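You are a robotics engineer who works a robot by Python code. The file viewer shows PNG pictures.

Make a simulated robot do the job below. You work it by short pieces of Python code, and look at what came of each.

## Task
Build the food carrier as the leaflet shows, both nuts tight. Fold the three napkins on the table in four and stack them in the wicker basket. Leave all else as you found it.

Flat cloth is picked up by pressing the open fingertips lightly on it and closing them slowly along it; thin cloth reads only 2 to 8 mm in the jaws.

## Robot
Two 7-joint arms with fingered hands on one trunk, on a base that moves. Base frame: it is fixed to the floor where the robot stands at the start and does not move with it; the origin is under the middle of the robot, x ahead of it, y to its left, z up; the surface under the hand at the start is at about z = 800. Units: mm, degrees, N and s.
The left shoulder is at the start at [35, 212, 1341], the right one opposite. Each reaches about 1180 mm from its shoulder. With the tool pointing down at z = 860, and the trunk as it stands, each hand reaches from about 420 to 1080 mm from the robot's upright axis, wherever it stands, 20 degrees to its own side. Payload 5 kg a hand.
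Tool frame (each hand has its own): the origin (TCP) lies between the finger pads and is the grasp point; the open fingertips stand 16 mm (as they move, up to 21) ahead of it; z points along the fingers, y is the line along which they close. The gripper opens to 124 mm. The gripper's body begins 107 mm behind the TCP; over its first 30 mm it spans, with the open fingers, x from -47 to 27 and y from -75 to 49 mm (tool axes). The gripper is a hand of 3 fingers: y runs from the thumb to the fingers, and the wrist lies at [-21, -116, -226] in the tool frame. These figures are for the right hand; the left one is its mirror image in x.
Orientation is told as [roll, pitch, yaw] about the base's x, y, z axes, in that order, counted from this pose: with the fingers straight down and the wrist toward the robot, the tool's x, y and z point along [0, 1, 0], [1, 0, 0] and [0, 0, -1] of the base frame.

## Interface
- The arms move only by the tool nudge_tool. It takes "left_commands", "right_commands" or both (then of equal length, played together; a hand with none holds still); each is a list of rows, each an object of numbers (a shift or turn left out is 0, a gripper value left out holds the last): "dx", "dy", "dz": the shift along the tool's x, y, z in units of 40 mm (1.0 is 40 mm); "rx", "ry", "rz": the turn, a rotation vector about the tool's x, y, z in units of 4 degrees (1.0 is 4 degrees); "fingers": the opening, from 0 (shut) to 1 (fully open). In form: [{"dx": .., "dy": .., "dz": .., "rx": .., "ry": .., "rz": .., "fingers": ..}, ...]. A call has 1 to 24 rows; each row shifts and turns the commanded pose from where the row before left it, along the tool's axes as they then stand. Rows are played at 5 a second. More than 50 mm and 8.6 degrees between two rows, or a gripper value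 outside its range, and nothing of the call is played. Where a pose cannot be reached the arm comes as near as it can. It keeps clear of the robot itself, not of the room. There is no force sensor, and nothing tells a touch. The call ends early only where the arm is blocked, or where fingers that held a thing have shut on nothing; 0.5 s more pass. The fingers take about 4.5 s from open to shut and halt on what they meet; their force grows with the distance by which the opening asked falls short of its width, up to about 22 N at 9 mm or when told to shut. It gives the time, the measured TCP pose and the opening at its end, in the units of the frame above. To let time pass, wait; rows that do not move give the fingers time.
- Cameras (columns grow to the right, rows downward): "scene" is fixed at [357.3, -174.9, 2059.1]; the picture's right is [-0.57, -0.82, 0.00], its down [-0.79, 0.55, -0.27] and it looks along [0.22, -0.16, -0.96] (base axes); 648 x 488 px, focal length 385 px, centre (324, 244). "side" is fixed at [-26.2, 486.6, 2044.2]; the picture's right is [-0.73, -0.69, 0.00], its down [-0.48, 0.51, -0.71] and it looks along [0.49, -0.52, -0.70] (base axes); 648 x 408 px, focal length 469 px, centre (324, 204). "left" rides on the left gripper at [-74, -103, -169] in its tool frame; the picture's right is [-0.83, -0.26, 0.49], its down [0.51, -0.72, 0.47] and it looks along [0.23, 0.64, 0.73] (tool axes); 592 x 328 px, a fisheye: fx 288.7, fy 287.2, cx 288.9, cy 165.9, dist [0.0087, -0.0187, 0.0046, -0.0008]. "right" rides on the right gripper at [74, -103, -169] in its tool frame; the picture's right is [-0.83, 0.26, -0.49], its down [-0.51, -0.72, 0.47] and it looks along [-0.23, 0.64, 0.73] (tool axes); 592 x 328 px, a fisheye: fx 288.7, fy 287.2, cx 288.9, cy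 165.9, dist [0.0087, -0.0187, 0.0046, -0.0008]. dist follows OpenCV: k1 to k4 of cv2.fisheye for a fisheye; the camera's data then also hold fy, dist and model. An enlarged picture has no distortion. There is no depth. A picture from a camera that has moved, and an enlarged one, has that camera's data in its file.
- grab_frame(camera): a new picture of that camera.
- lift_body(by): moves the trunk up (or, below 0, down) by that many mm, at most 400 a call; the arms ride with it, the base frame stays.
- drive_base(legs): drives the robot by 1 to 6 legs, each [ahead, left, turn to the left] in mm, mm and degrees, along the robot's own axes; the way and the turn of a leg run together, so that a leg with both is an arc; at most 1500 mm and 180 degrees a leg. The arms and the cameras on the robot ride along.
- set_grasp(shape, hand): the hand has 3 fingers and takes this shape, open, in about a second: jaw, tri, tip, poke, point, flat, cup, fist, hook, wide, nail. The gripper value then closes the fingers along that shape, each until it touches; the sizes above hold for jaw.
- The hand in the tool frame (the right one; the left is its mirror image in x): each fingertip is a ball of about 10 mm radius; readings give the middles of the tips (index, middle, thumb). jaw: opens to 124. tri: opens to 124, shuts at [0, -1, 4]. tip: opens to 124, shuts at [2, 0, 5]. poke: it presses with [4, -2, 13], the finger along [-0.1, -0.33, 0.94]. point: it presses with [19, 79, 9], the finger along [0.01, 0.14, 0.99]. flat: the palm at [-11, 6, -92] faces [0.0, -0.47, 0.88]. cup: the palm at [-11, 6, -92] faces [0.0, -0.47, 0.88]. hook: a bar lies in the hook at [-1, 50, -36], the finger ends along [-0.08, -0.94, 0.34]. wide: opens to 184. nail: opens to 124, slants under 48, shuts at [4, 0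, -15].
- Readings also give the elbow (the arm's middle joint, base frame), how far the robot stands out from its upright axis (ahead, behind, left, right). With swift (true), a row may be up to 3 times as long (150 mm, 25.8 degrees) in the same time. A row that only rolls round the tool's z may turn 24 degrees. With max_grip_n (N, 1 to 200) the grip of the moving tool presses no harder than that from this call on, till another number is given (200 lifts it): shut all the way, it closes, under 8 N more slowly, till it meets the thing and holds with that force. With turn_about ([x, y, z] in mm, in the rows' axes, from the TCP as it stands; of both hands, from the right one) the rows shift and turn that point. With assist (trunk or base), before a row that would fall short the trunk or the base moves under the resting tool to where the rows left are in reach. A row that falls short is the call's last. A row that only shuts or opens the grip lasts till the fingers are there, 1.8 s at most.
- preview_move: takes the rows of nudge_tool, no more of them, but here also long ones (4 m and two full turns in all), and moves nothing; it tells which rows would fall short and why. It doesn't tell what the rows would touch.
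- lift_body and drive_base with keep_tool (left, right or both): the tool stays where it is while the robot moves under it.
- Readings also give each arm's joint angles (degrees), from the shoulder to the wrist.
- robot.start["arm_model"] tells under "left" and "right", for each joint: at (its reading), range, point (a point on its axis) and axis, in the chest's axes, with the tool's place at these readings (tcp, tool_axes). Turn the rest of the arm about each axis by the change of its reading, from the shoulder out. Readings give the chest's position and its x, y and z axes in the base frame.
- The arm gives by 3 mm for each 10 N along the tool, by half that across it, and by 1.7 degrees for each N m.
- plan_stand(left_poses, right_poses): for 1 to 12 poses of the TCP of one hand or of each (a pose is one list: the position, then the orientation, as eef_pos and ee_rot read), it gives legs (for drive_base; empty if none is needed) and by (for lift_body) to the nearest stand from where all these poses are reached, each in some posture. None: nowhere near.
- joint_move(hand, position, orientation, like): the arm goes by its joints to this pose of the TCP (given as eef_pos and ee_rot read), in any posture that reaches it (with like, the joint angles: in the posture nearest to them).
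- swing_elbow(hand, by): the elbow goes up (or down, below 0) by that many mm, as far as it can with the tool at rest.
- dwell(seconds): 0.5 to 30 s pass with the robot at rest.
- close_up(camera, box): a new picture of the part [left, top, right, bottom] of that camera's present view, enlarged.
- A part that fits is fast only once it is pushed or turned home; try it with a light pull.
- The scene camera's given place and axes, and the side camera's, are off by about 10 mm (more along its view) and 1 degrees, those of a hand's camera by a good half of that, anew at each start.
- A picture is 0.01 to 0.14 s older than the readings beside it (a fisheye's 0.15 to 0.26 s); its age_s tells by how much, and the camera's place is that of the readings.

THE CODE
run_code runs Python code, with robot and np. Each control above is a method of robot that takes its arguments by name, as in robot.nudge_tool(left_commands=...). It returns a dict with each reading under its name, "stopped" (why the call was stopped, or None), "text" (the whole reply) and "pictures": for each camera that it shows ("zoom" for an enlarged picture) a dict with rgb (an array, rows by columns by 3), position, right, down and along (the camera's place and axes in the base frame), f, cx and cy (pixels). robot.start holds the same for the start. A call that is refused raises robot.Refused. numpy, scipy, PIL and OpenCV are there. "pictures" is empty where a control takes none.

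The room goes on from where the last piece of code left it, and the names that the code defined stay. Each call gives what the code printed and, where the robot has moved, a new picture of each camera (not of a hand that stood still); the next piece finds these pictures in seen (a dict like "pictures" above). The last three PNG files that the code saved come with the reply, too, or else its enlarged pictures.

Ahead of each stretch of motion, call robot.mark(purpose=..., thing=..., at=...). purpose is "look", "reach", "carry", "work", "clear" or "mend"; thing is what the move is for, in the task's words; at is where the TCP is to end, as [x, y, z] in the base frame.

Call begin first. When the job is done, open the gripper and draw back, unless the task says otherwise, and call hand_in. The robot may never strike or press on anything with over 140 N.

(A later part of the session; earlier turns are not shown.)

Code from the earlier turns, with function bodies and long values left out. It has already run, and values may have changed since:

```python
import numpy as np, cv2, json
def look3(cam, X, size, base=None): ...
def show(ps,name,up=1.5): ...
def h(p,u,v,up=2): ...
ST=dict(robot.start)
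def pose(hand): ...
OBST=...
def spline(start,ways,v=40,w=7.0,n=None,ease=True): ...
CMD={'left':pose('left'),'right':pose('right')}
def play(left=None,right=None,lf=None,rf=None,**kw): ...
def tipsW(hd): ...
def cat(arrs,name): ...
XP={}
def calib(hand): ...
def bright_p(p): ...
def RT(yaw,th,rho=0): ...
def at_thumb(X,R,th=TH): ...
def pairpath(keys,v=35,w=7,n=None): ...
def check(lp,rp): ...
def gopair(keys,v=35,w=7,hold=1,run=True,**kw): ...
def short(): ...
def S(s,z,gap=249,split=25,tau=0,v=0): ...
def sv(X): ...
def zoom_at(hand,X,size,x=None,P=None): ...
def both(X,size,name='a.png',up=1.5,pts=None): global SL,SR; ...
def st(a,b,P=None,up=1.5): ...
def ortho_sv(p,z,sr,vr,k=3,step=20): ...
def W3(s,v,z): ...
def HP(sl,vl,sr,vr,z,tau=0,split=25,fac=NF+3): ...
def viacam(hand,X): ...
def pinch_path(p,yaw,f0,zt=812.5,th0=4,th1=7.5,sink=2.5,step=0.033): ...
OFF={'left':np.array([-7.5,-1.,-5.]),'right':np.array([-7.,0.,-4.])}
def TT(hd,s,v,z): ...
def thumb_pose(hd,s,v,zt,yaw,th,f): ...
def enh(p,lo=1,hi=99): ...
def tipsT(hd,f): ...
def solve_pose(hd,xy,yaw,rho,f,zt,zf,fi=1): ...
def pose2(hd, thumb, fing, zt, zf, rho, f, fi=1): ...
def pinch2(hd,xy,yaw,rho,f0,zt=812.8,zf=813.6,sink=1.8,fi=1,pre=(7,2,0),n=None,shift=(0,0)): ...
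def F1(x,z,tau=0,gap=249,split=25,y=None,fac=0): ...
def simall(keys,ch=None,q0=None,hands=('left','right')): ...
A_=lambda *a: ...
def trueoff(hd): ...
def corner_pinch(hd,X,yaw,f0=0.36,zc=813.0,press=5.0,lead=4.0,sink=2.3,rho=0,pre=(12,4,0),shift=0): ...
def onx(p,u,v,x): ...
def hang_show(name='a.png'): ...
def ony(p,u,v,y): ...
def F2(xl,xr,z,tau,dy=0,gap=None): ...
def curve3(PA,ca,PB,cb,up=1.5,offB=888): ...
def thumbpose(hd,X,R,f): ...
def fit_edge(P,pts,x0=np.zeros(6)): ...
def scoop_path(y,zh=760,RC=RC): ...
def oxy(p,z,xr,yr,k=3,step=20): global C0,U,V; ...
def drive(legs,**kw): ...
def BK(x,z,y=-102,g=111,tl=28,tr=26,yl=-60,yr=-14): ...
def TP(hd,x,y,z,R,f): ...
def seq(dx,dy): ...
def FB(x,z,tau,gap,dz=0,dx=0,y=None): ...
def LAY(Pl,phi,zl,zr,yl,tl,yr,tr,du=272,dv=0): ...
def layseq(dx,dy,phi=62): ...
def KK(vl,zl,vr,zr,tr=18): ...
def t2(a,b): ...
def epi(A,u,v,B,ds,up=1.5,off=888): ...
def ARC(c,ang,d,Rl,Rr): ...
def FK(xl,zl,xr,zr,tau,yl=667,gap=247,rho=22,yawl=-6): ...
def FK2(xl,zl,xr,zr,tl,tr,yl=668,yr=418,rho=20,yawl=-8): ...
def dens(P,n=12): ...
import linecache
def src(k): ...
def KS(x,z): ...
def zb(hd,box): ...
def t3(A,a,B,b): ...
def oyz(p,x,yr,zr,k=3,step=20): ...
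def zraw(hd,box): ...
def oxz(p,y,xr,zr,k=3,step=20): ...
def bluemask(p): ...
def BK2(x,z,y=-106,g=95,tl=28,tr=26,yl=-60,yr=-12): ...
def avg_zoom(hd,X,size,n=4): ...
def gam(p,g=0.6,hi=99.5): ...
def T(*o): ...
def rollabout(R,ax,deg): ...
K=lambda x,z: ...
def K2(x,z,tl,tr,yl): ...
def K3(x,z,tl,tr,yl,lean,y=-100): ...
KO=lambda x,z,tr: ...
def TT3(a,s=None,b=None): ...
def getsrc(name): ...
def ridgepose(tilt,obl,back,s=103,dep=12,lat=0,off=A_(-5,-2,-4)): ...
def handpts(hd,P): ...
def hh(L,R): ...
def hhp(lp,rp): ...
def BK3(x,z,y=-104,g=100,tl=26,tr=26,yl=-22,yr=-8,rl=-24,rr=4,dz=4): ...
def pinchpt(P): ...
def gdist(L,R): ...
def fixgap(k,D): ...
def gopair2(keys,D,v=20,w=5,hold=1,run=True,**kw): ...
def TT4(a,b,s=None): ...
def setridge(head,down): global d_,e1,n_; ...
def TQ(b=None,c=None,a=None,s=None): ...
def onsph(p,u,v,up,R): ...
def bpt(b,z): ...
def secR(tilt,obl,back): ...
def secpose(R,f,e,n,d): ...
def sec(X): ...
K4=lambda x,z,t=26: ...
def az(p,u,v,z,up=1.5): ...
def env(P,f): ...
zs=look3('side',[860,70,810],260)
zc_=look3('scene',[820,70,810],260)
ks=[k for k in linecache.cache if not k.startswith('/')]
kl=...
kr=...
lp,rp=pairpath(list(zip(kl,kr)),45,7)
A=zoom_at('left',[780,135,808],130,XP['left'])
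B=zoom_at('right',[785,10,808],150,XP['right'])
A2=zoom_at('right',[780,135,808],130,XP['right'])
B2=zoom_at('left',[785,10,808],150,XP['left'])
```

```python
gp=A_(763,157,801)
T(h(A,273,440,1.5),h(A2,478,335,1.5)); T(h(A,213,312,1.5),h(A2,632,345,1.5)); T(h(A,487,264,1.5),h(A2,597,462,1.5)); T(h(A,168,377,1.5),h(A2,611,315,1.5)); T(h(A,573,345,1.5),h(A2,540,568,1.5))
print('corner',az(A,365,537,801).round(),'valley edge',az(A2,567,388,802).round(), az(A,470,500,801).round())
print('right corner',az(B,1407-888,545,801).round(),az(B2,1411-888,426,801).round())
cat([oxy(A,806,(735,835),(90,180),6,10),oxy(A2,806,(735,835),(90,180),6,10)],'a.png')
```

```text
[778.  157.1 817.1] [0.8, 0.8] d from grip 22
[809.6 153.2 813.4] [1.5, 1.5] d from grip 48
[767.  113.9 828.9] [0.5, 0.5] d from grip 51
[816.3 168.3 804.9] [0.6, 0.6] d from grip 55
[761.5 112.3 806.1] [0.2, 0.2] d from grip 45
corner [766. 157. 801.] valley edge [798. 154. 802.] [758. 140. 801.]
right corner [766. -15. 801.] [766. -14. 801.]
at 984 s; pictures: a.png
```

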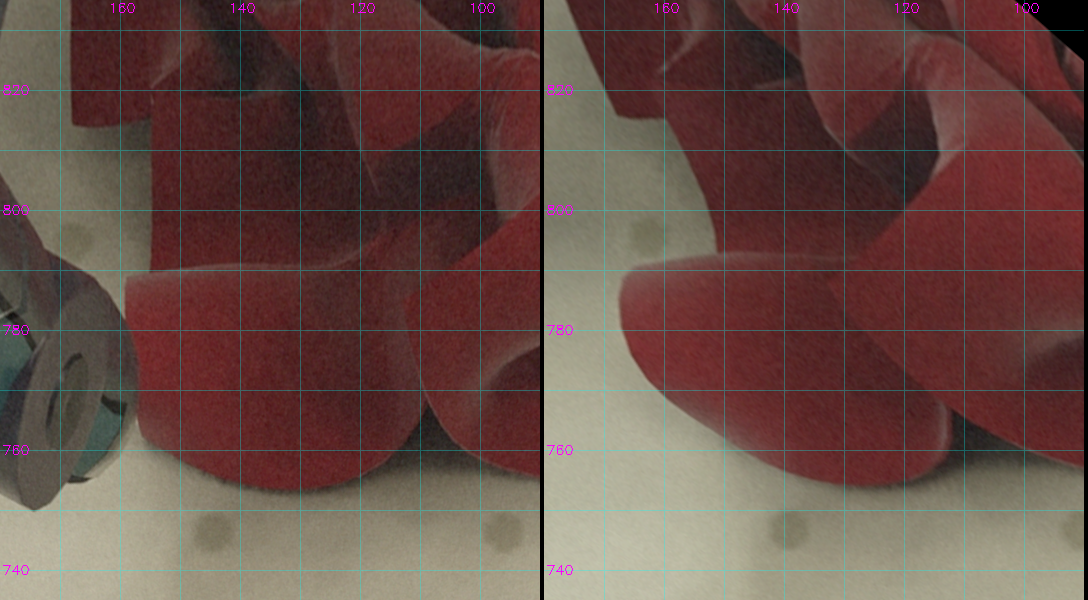

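```python
LP,LF=corner_pinch('left',(752,144),-8,f0=0.25,zc=811.7,press=2.6,lead=1.0,sink=1.0,shift=1.5,pre=(26,12,4,0))
print(LF)
lp=spline(CMD['left'],[LP[0]],v=20,w=6,ease=False)+LP[1:4]
if check(lp,None):
    r=play(left=lp+[lp[-1]],lf=0.25); short(); print('give',(pose('left')[0]-CMD['left'][0]).round(1),(tipsW('left')+OFF['left']).round(1))
    A=zoom_at('left',[780,140,808],110,XP['left']); A2=zoom_at('right',[780,140,812],110,XP['right']); show([gam(A,0.6),gam(A2,0.6)],'a.png',1.3)
```

```text
[None, None, None, None, 0.22333333333333333, 0.19666666666666668, 0.17, 0.0]
L err   0 clr   34 carrier @0/6 mg  45 j3 q [88, 40, -102, 86, 39, -44, 67] E [390, 473, 1221]
l [786.7, 140.8, 820.9] [-0.1, -1.6, -7.9] w 30.3 E [ 390.  473. 1222.] tips [[-7.8, 24.7, 4.3], [16.4, 25.3, 5.0], [0.6, -25.9, 4.4]] | cmd [786.5 141.4 818.1]
r [747.9, -62.3, 894.6] [-0.2, -12.0, 24.1] w 42.5 E [ 410. -476. 1309.] tips [[7.8, 29.8, 4.5], [-15.4, 30.8, 5.6], [-0.1, -31.0, 3.4]] | cmd [748. -62. 895.]
t 985.7
give [ 0.2 -0.6  2.8] [[801.8 128.6 813.4]
 [805.7 152.5 812.7]
 [752.8 143.9 811.9]]
at 986 s; pictures: scene, left, side, a.png
```

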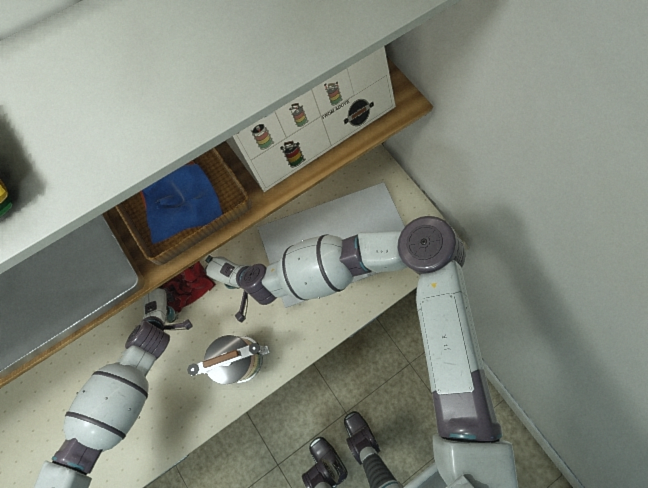

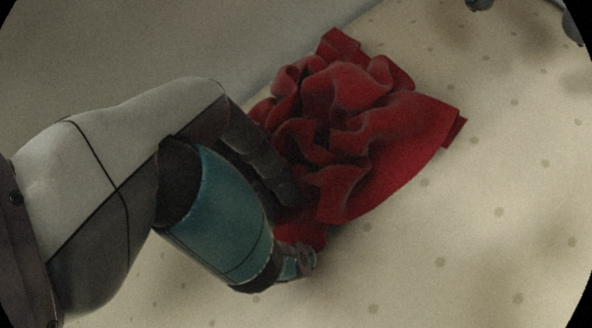

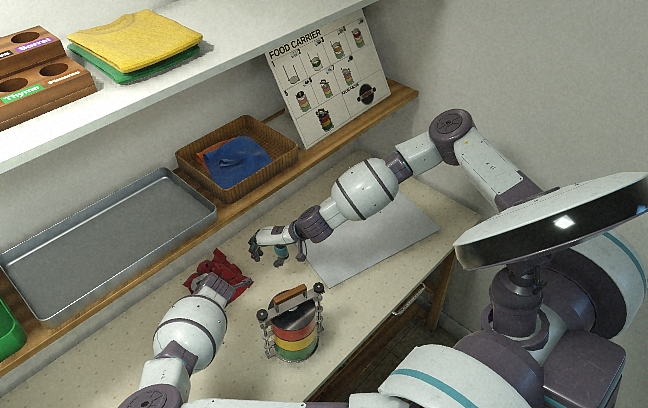

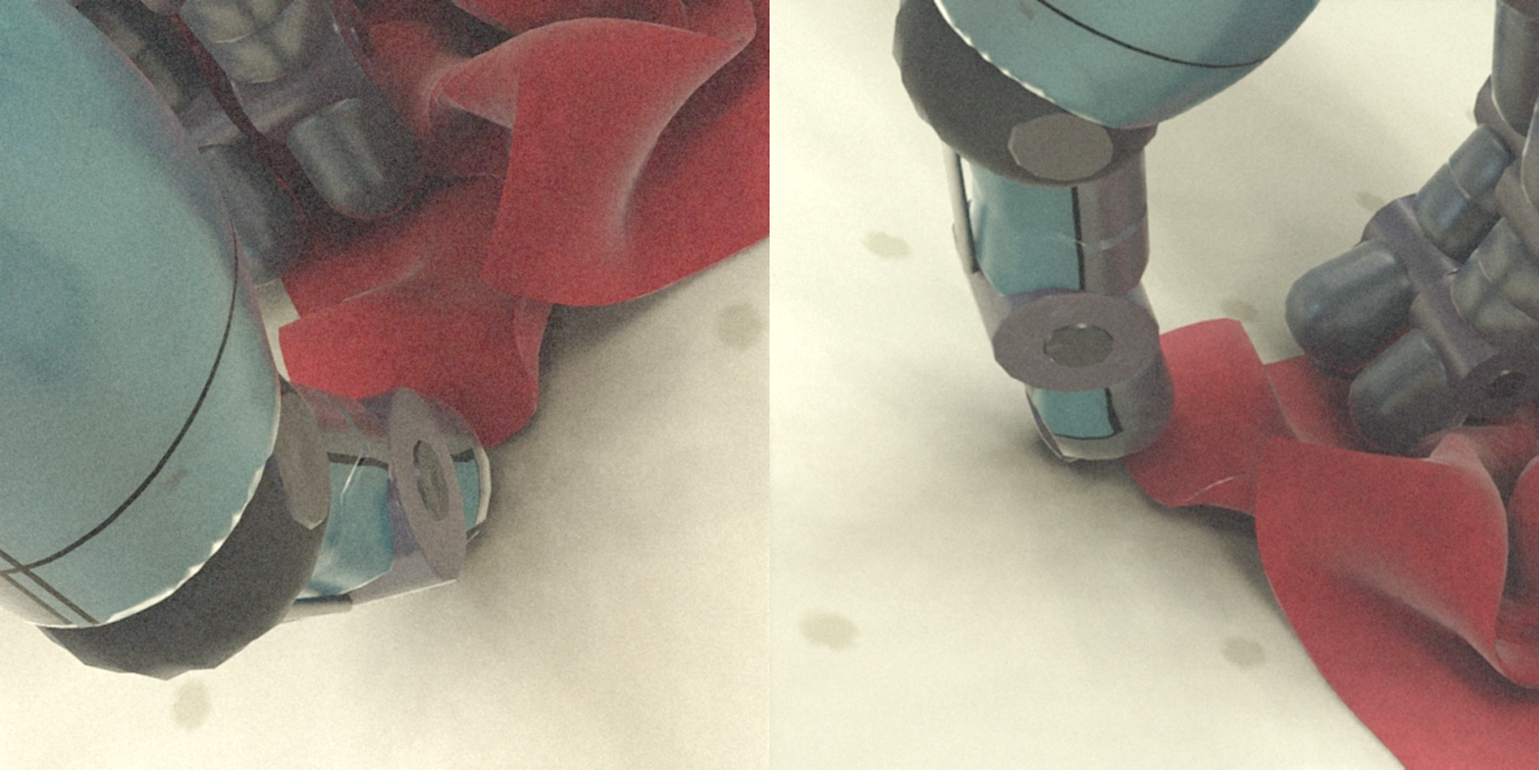

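```python
up=A_(0,0,1.0); cl=[(p+up,R) for p,R in LP[4:]]
r=play(left=cl+[cl[-1]],lf=LF[4:]+[0.0]); print(r['stopped'],ST['left_fingertips'])
p,R=CMD['left']
robot.mark(purpose='work',thing='red napkin: pull its near edge straight',at=[775,290,850])
lp=[(p+A_(0,0,8),R),(p+A_(-1,3,17),R),(p+A_(-2,12,25),R),(p+A_(-3,26,30),R)]
r=play(left=lp+[lp[-1]]); short(); print(r['stopped'])
A=zoom_at('left',[780,140,820],150,XP['left']); A2=zoom_at('right',[780,140,825],170,XP['right']); show([gam(A,0.6),gam(A2,0.6)],'a.png',1.3)
```

```text
None [[-7.2, 12.4, 3.6], [16.2, 10.5, 2.2], [1.4, -4.5, -1.1]]
l [785.1, 167.0, 849.3] [0.0, -2.2, -8.0] w 6.8 E [ 379.  497. 1240.] tips [[-8.9, 12.6, 4.7], [15.4, 6.5, 1.5], [1.2, -4.2, -0.4]] | cmd [785.  167.2 848.1]
r [748.1, -62.0, 895.0] [-0.2, -12.0, 24.1] w 42.5 E [ 410. -477. 1308.] tips [[7.8, 29.8, 4.5], [-15.4, 30.8, 5.6], [-0.1, -31.0, 3.4]] | cmd [748. -62. 895.]
t 989.0
None
at 989 s; pictures: scene, left, side, a.png
```

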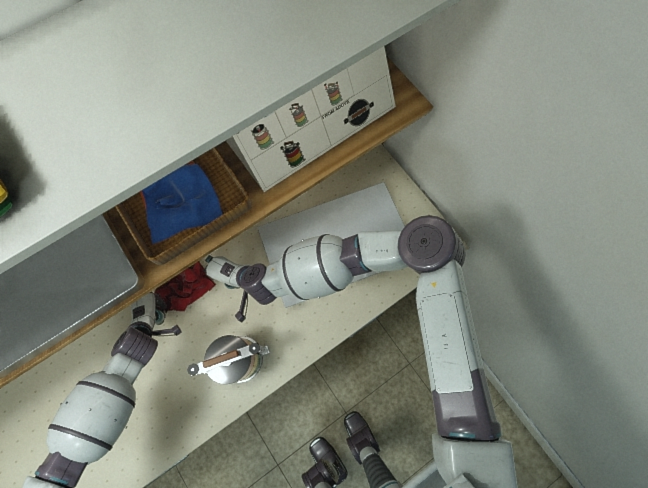

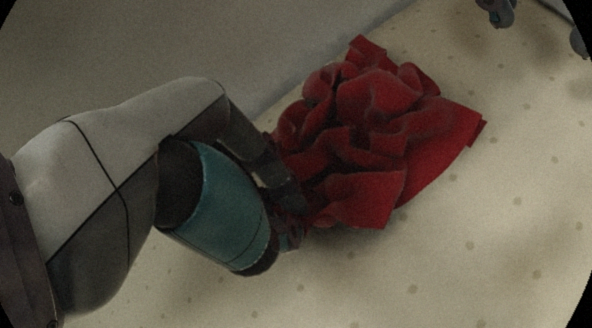

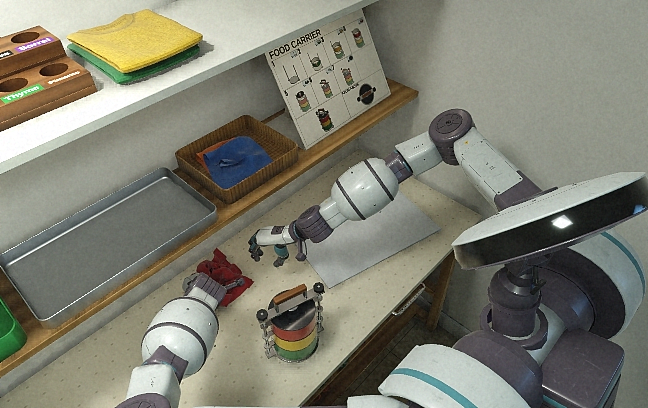

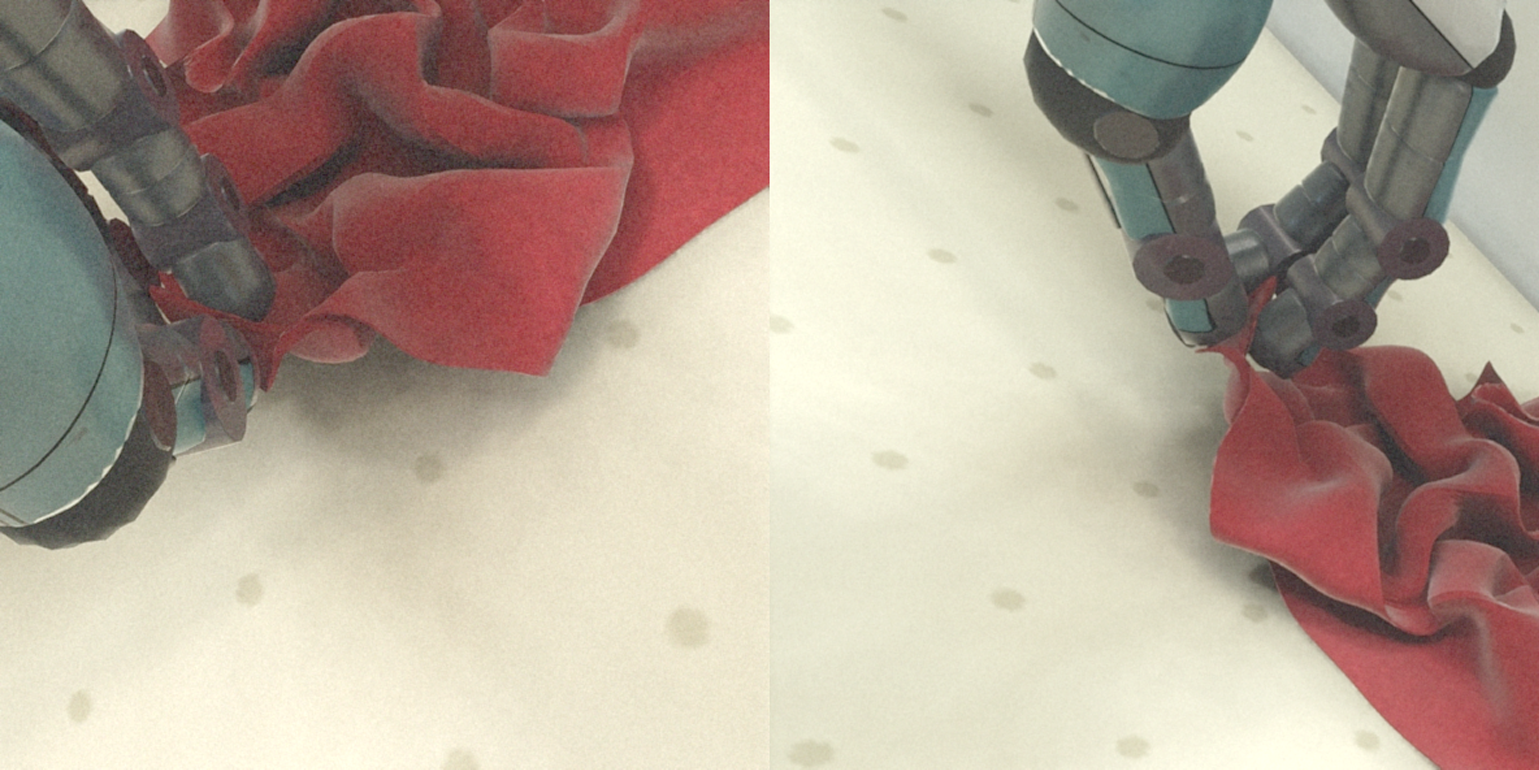

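```python
lp=spline(CMD['left'],[(A_(778,225,850),RT(-11,4)),(A_(770,290,848),RT(-14,5))],v=22,w=5)
r=play(left=lp+[lp[-1]]); short(); print(r['stopped'])
B=zoom_at('right',[800,70,808],260,XP['right']); A=zoom_at('left',[800,120,810],330,XP['left']); show([gam(A,0.6),gam(B,0.6)],'a.png',1.4)
```

```text
l [770.6, 289.7, 848.4] [0.0, -5.1, -14.2] w 6.8 E [ 318.  565. 1264.] tips [[-8.9, 12.6, 4.7], [15.4, 6.5, 1.5], [0.8, -3.7, -0.3]] | cmd [770. 290. 848.]
r [748.4, -62.4, 894.6] [-0.2, -12.0, 24.1] w 42.5 E [ 410. -477. 1308.] tips [[7.8, 29.8, 4.5], [-15.4, 30.8, 5.6], [-0.1, -31.0, 3.4]] | cmd [748. -62. 895.]
t 991.2
None
at 991 s; pictures: scene, left, side, a.png
```

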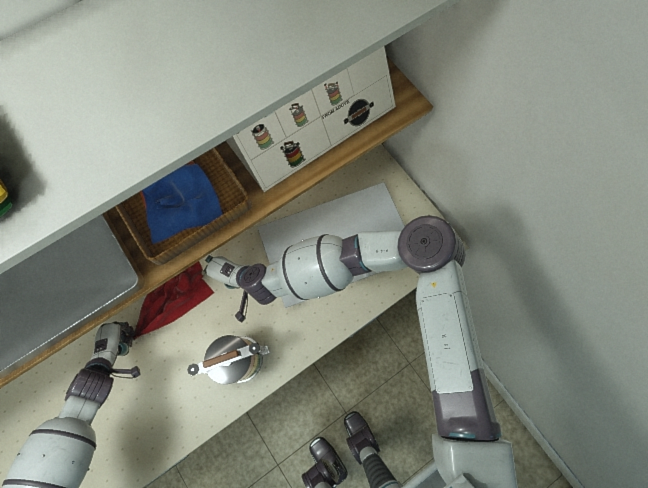

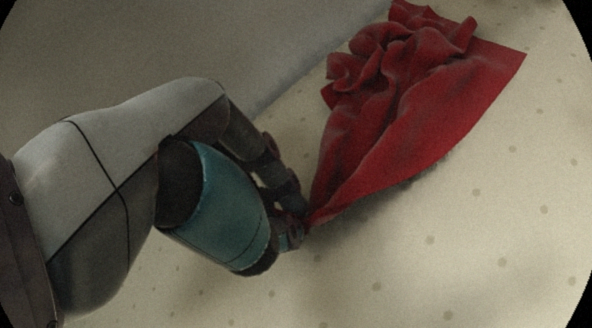

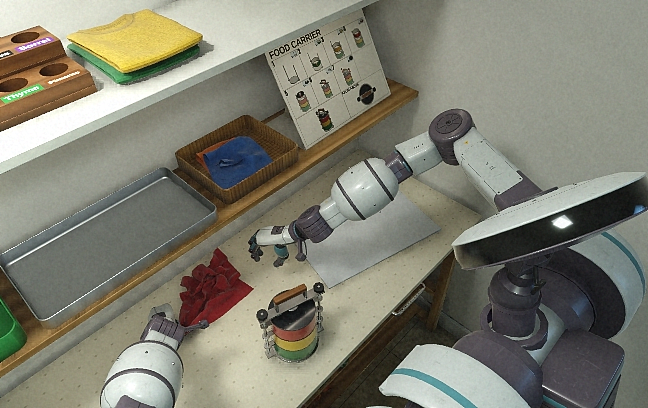

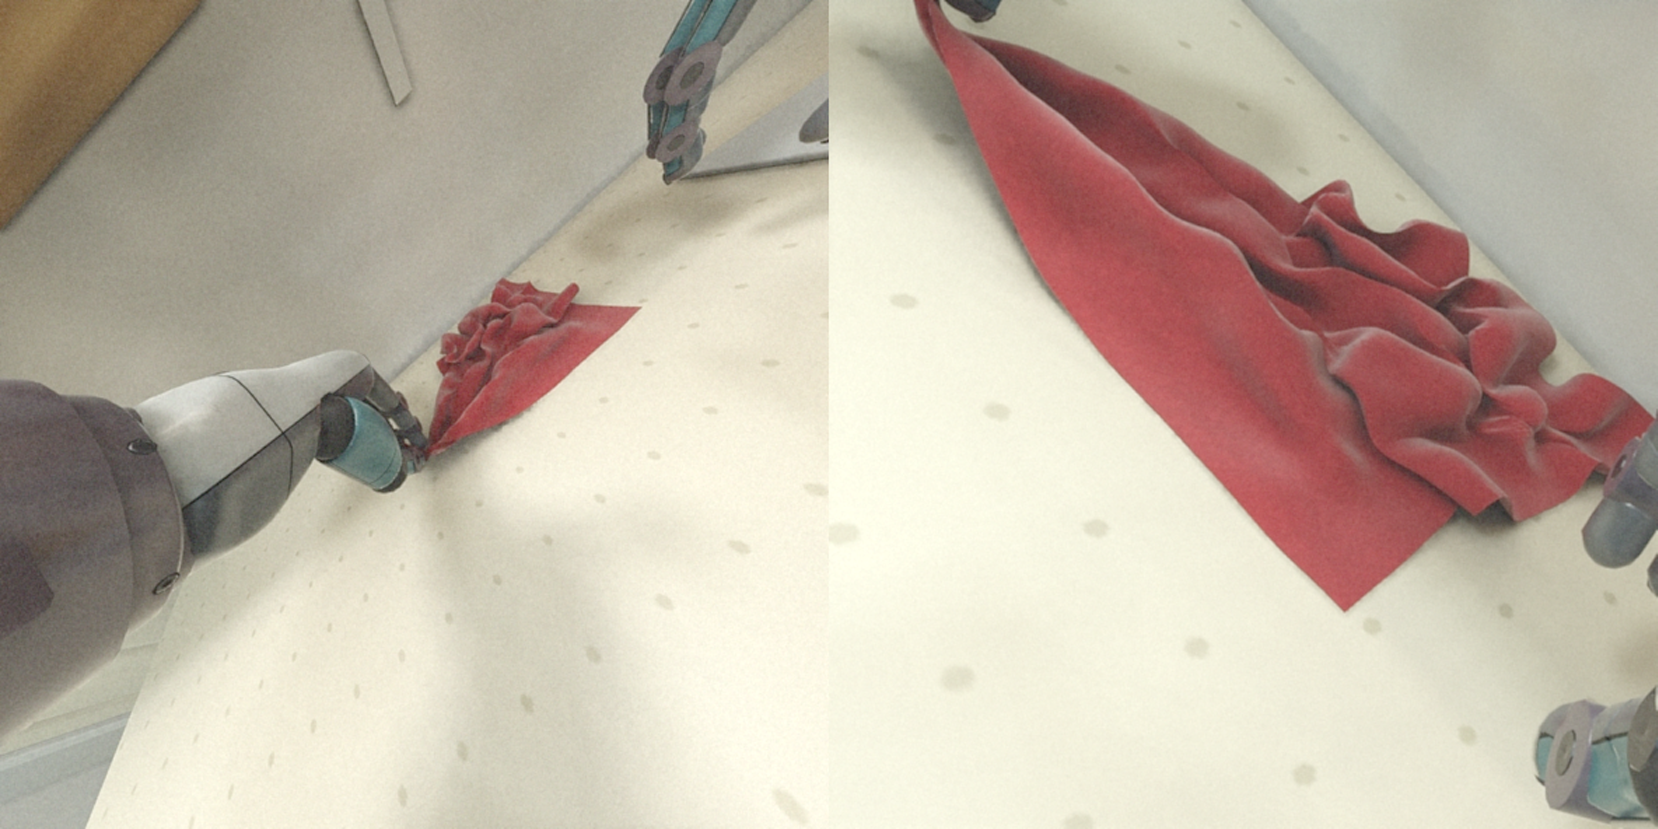

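```python
c=az(B,1345-829,611,801,1.4); print(c.round(1), az(B,1455-829,515,801,1.4).round(), az(B,1200-829,462,801,1.4).round())
B3=zoom_at('right',c+A_(35,20,0),140,XP['right'])
cat([oxy(B3,802,(725,865),(-40,90),5,10)],'a.png')
```

```text
[745.4   4.2 801. ] [814.  13. 801.] [741.  77. 801.]
at 991 s; pictures: a.png
```

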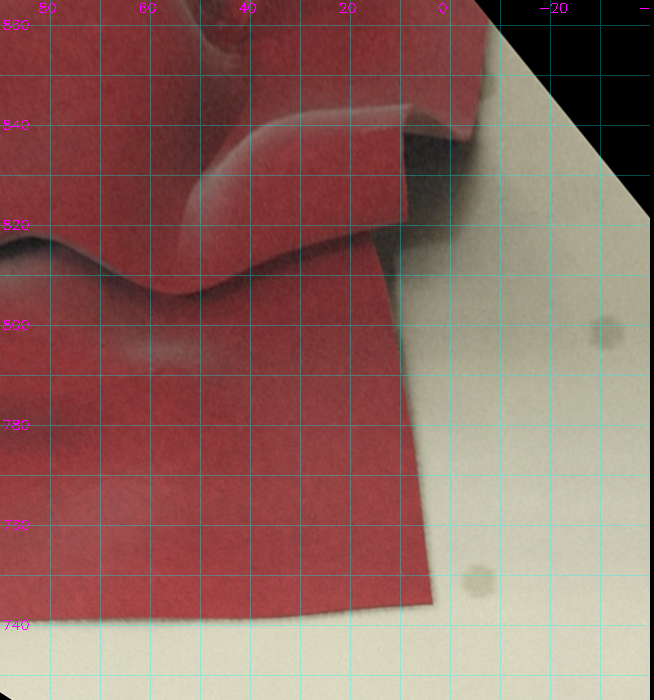

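```python
robot.mark(purpose='reach',thing='red napkin, near-right corner',at=[760,24,820])
cp=lambda xy,lead,pr,dz=0:corner_pinch('right',xy,14,f0=0.35,zc=811.7,press=pr,lead=lead,pre=(dz,))[0][0]
rp=spline(CMD['right'],[cp((748,15),20,3,38),cp((751,20),20,3,12),cp((751,20),20,3,0)],v=22,w=6)
if check(None,rp):
    r=play(right=rp+[rp[-1]],rf=0.35); g_=pose('right')[0]-CMD['right'][0]; print('give',g_.round(1))
    pr=3 if g_[2]>1.2 else 4.5
    rp=[cp((751,20),20,pr)]+spline(cp((751,20),20,pr),[cp((724,17),20,pr)],v=8)
    r=play(right=rp+[rp[-1]]); short(); print('give',(pose('right')[0]-CMD['right'][0]).round(1),pr)
    PR=calib('right'); print(trueoff('right'))
    B3=zoom_at('right',A_(765,25,801),140,XP['right']); A3=zoom_at('left',A_(765,25,805),150,XP['left']); show([gam(B3,0.6),gam(A3,0.6)],'a.png',1.3)
    cat([oxy(B3,802,(700,850),(-30,100),4,10),oxy(A3,802,(700,850),(-30,100),4,10)],'b.png')
```

```text
R err   0 clr  -32 carrier @7/8 mg  29 j3 q [90, 23, -111, 87, 9, -47, 96] E [437, -387, 1212]
give [ 0.2 -0.3  2.6]
l [770.7, 289.8, 847.9] [0.0, -5.0, -14.1] w 6.8 E [ 318.  565. 1264.] tips [[-8.9, 12.6, 4.7], [15.4, 6.5, 1.5], [0.8, -3.7, -0.3]] | cmd [770. 290. 848.]
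r [759.7, 24.6, 830.1] [0.6, -16.6, 12.9] w 45.9 E [ 435. -397. 1218.] tips [[8.8, 30.3, 4.5], [-16.6, 31.9, 4.9], [0.0, -33.7, 3.1]] | cmd [756.7  24.8 828.6]
t 995.5
give [ 3.  -0.2  1.5] 3
right pnp [-8.5 -0.9 -1.7 -0.7  0.2  0.1] 19 1.04
[-4.04  0.15 -6.51]
at 995 s; pictures: scene, right, side, a.png, b.png
```

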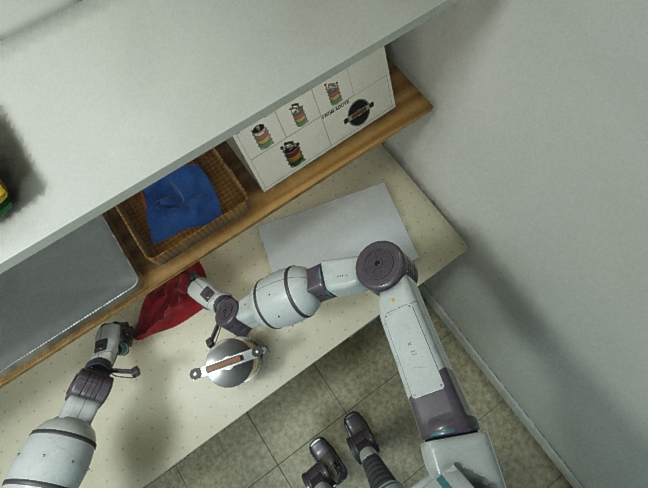

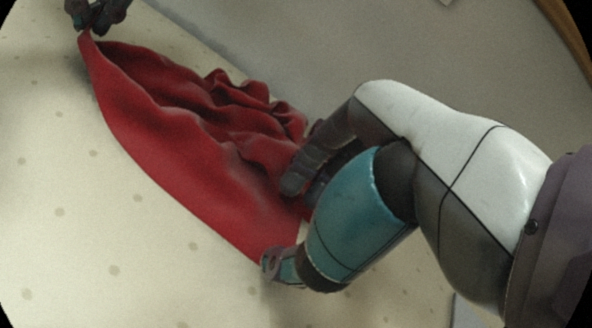

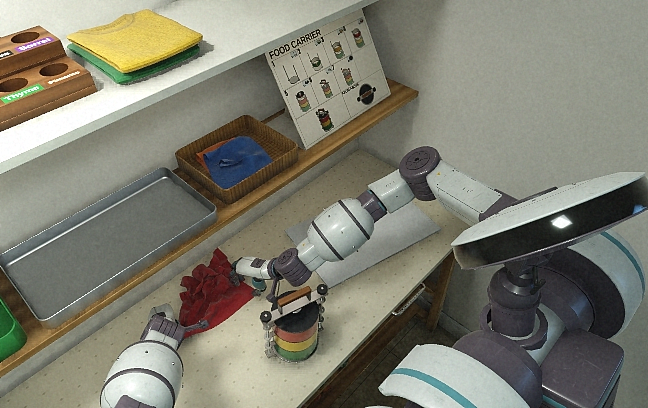

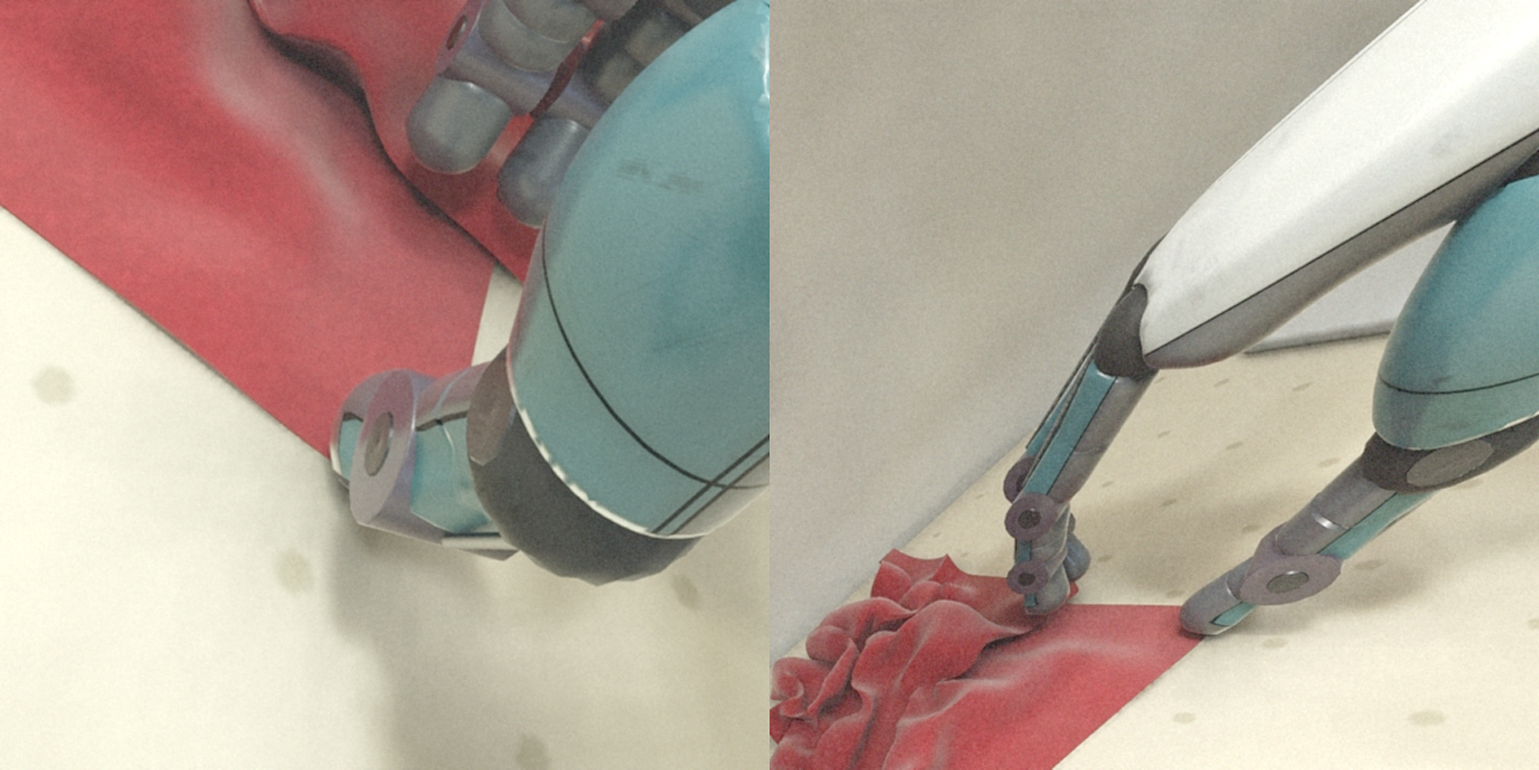

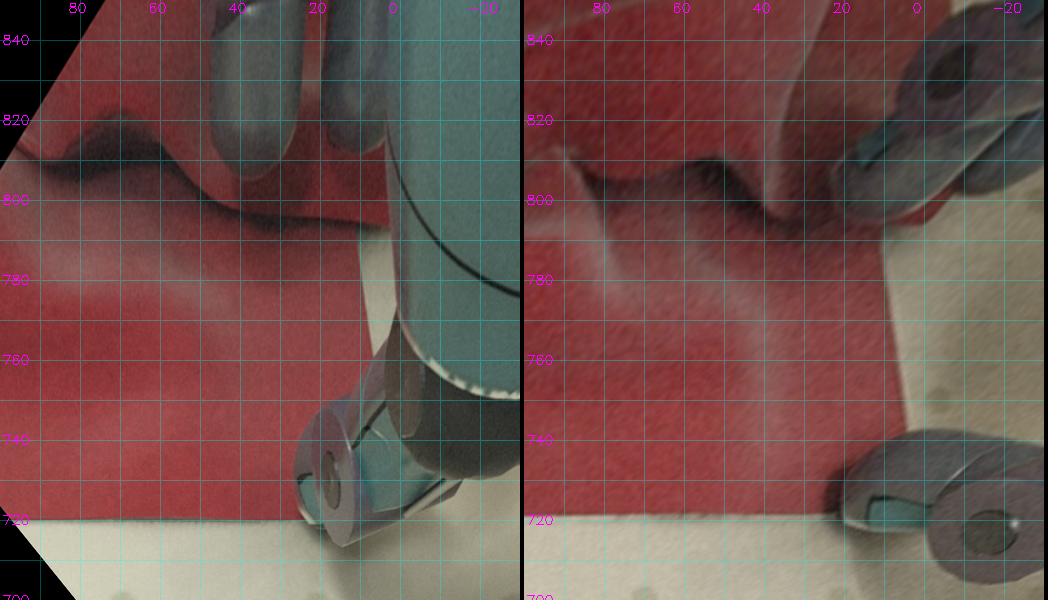

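```python
zs=look3('side',[540,40,930],380); zc_=look3('scene',[540,40,980],280); show([bright_p(zs),bright_p(zc_)],'a.png',1.45)
A3=zoom_at('left',A_(530,48,900),330,XP['left']); show([gam(A3,0.7)],'b.png',1.5)
p,R=pose('right'); print('cam',(p+R@A_(74,-103,-169)).round(),'wrist',(p+R@A_(-21,-116,-226)).round())
```

```text
cam [600.  62. 963.] wrist [ 594.  -37. 1013.]
at 995 s; pictures: a.png, b.png
```

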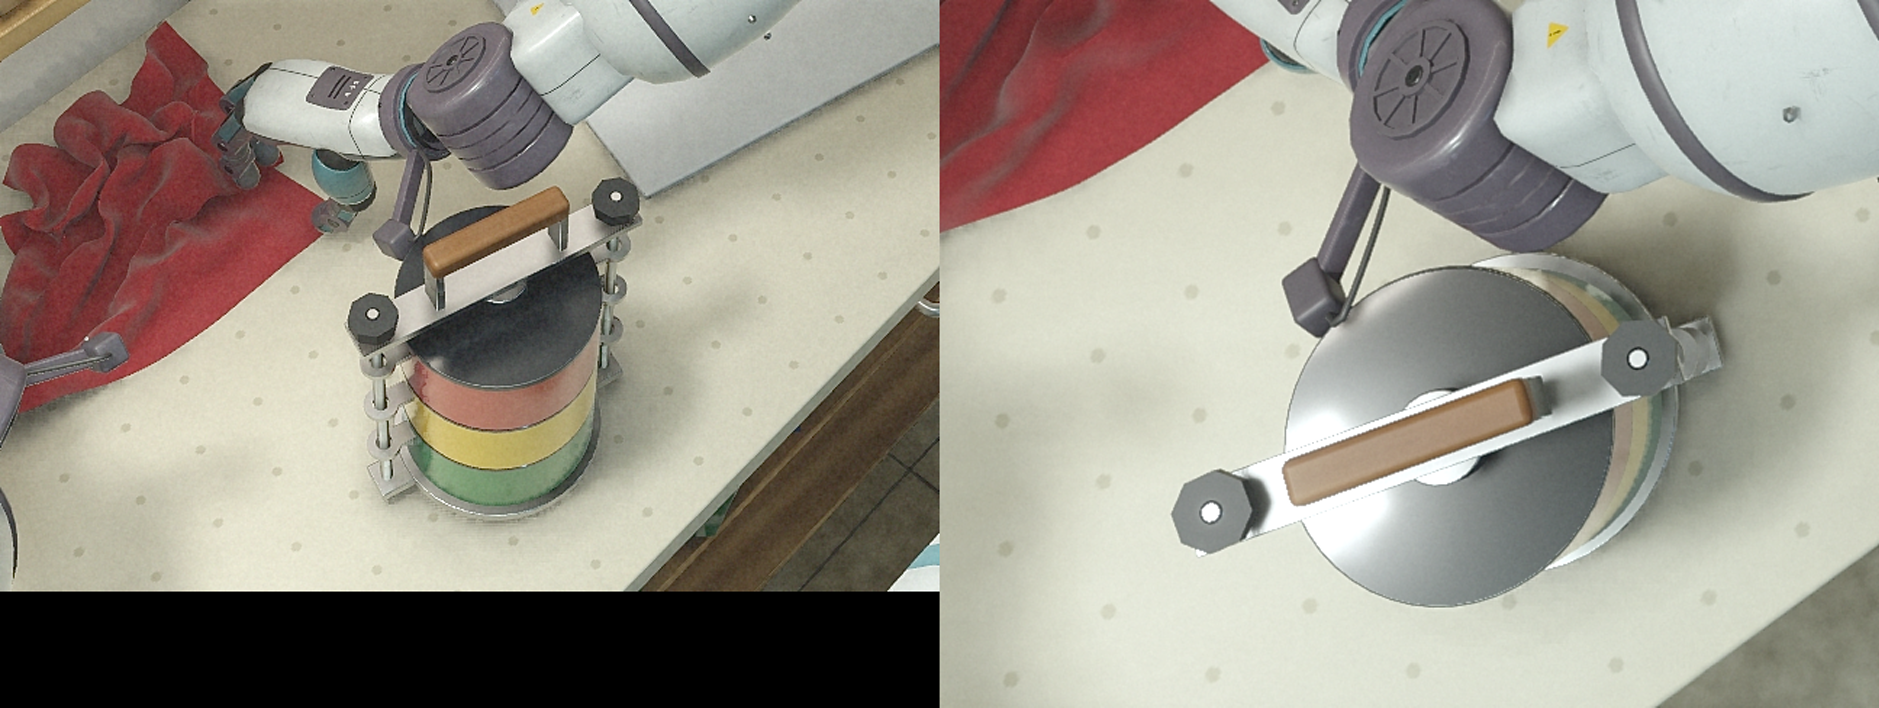

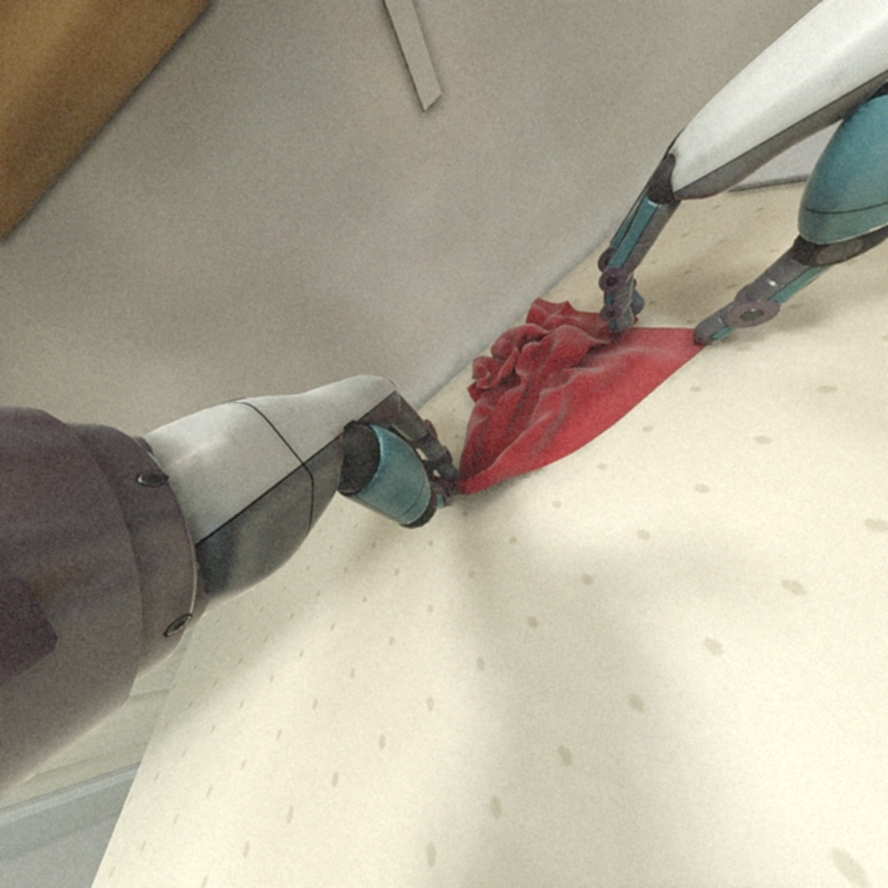

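```python
robot.mark(purpose='mend',thing='food carrier: ease the wrist camera off it',at=[756,24,822])
cq=lambda xy,lead,pr,f:corner_pinch('right',xy,14,f0=f,zc=811.7,press=pr,lead=lead,pre=(0,))[0][0]
leads=[19,17.8,16.4,15,13.4,11.8,10,8,6]; fs=np.linspace(0.35,0.28,len(leads))
rp=[cq((725.5,17),l,3,f) for l,f in zip(leads,fs)]
print([ (p+R@A_(74,-103,-169)).round()[[0,2]].tolist() for p,R in rp])
r=play(right=rp+[rp[-1]],rf=list(fs)); short(); print('give',(pose('right')[0]-CMD['right'][0]).round(1))
zs=look3('side',[540,40,930],380); zc_=look3('scene',[540,40,980],280); show([bright_p(zs),bright_p(zc_)],'a.png',1.45)
B3=zoom_at('right',A_(765,25,801),140,XP['right']); A3=zoom_at('left',A_(765,25,805),150,XP['left']); show([gam(B3,0.6),gam(A3,0.6)],'b.png',1.2)
```

```text
[[595.0, 958.0], [597.0, 959.0], [599.0, 961.0], [601.0, 963.0], [604.0, 966.0], [607.0, 968.0], [611.0, 971.0], [615.0, 974.0], [620.0, 977.0]]
l [770.7, 289.7, 848.9] [0.0, -5.1, -14.1] w 6.8 E [ 318.  564. 1265.] tips [[-8.9, 12.6, 4.7], [15.4, 6.5, 1.5], [0.8, -3.7, -0.3]] | cmd [770. 290. 848.]
r [757.6, 24.9, 823.8] [0.2, -6.9, 13.8] w 33.0 E [ 449. -376. 1247.] tips [[7.4, 27.0, 4.3], [-15.2, 26.7, 4.9], [-0.8, -24.2, 3.3]] | cmd [756.3  24.3 821.6]
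t 998.0
give [1.3 0.6 2.2]
at 998 s; pictures: scene, right, side, a.png, b.png
```

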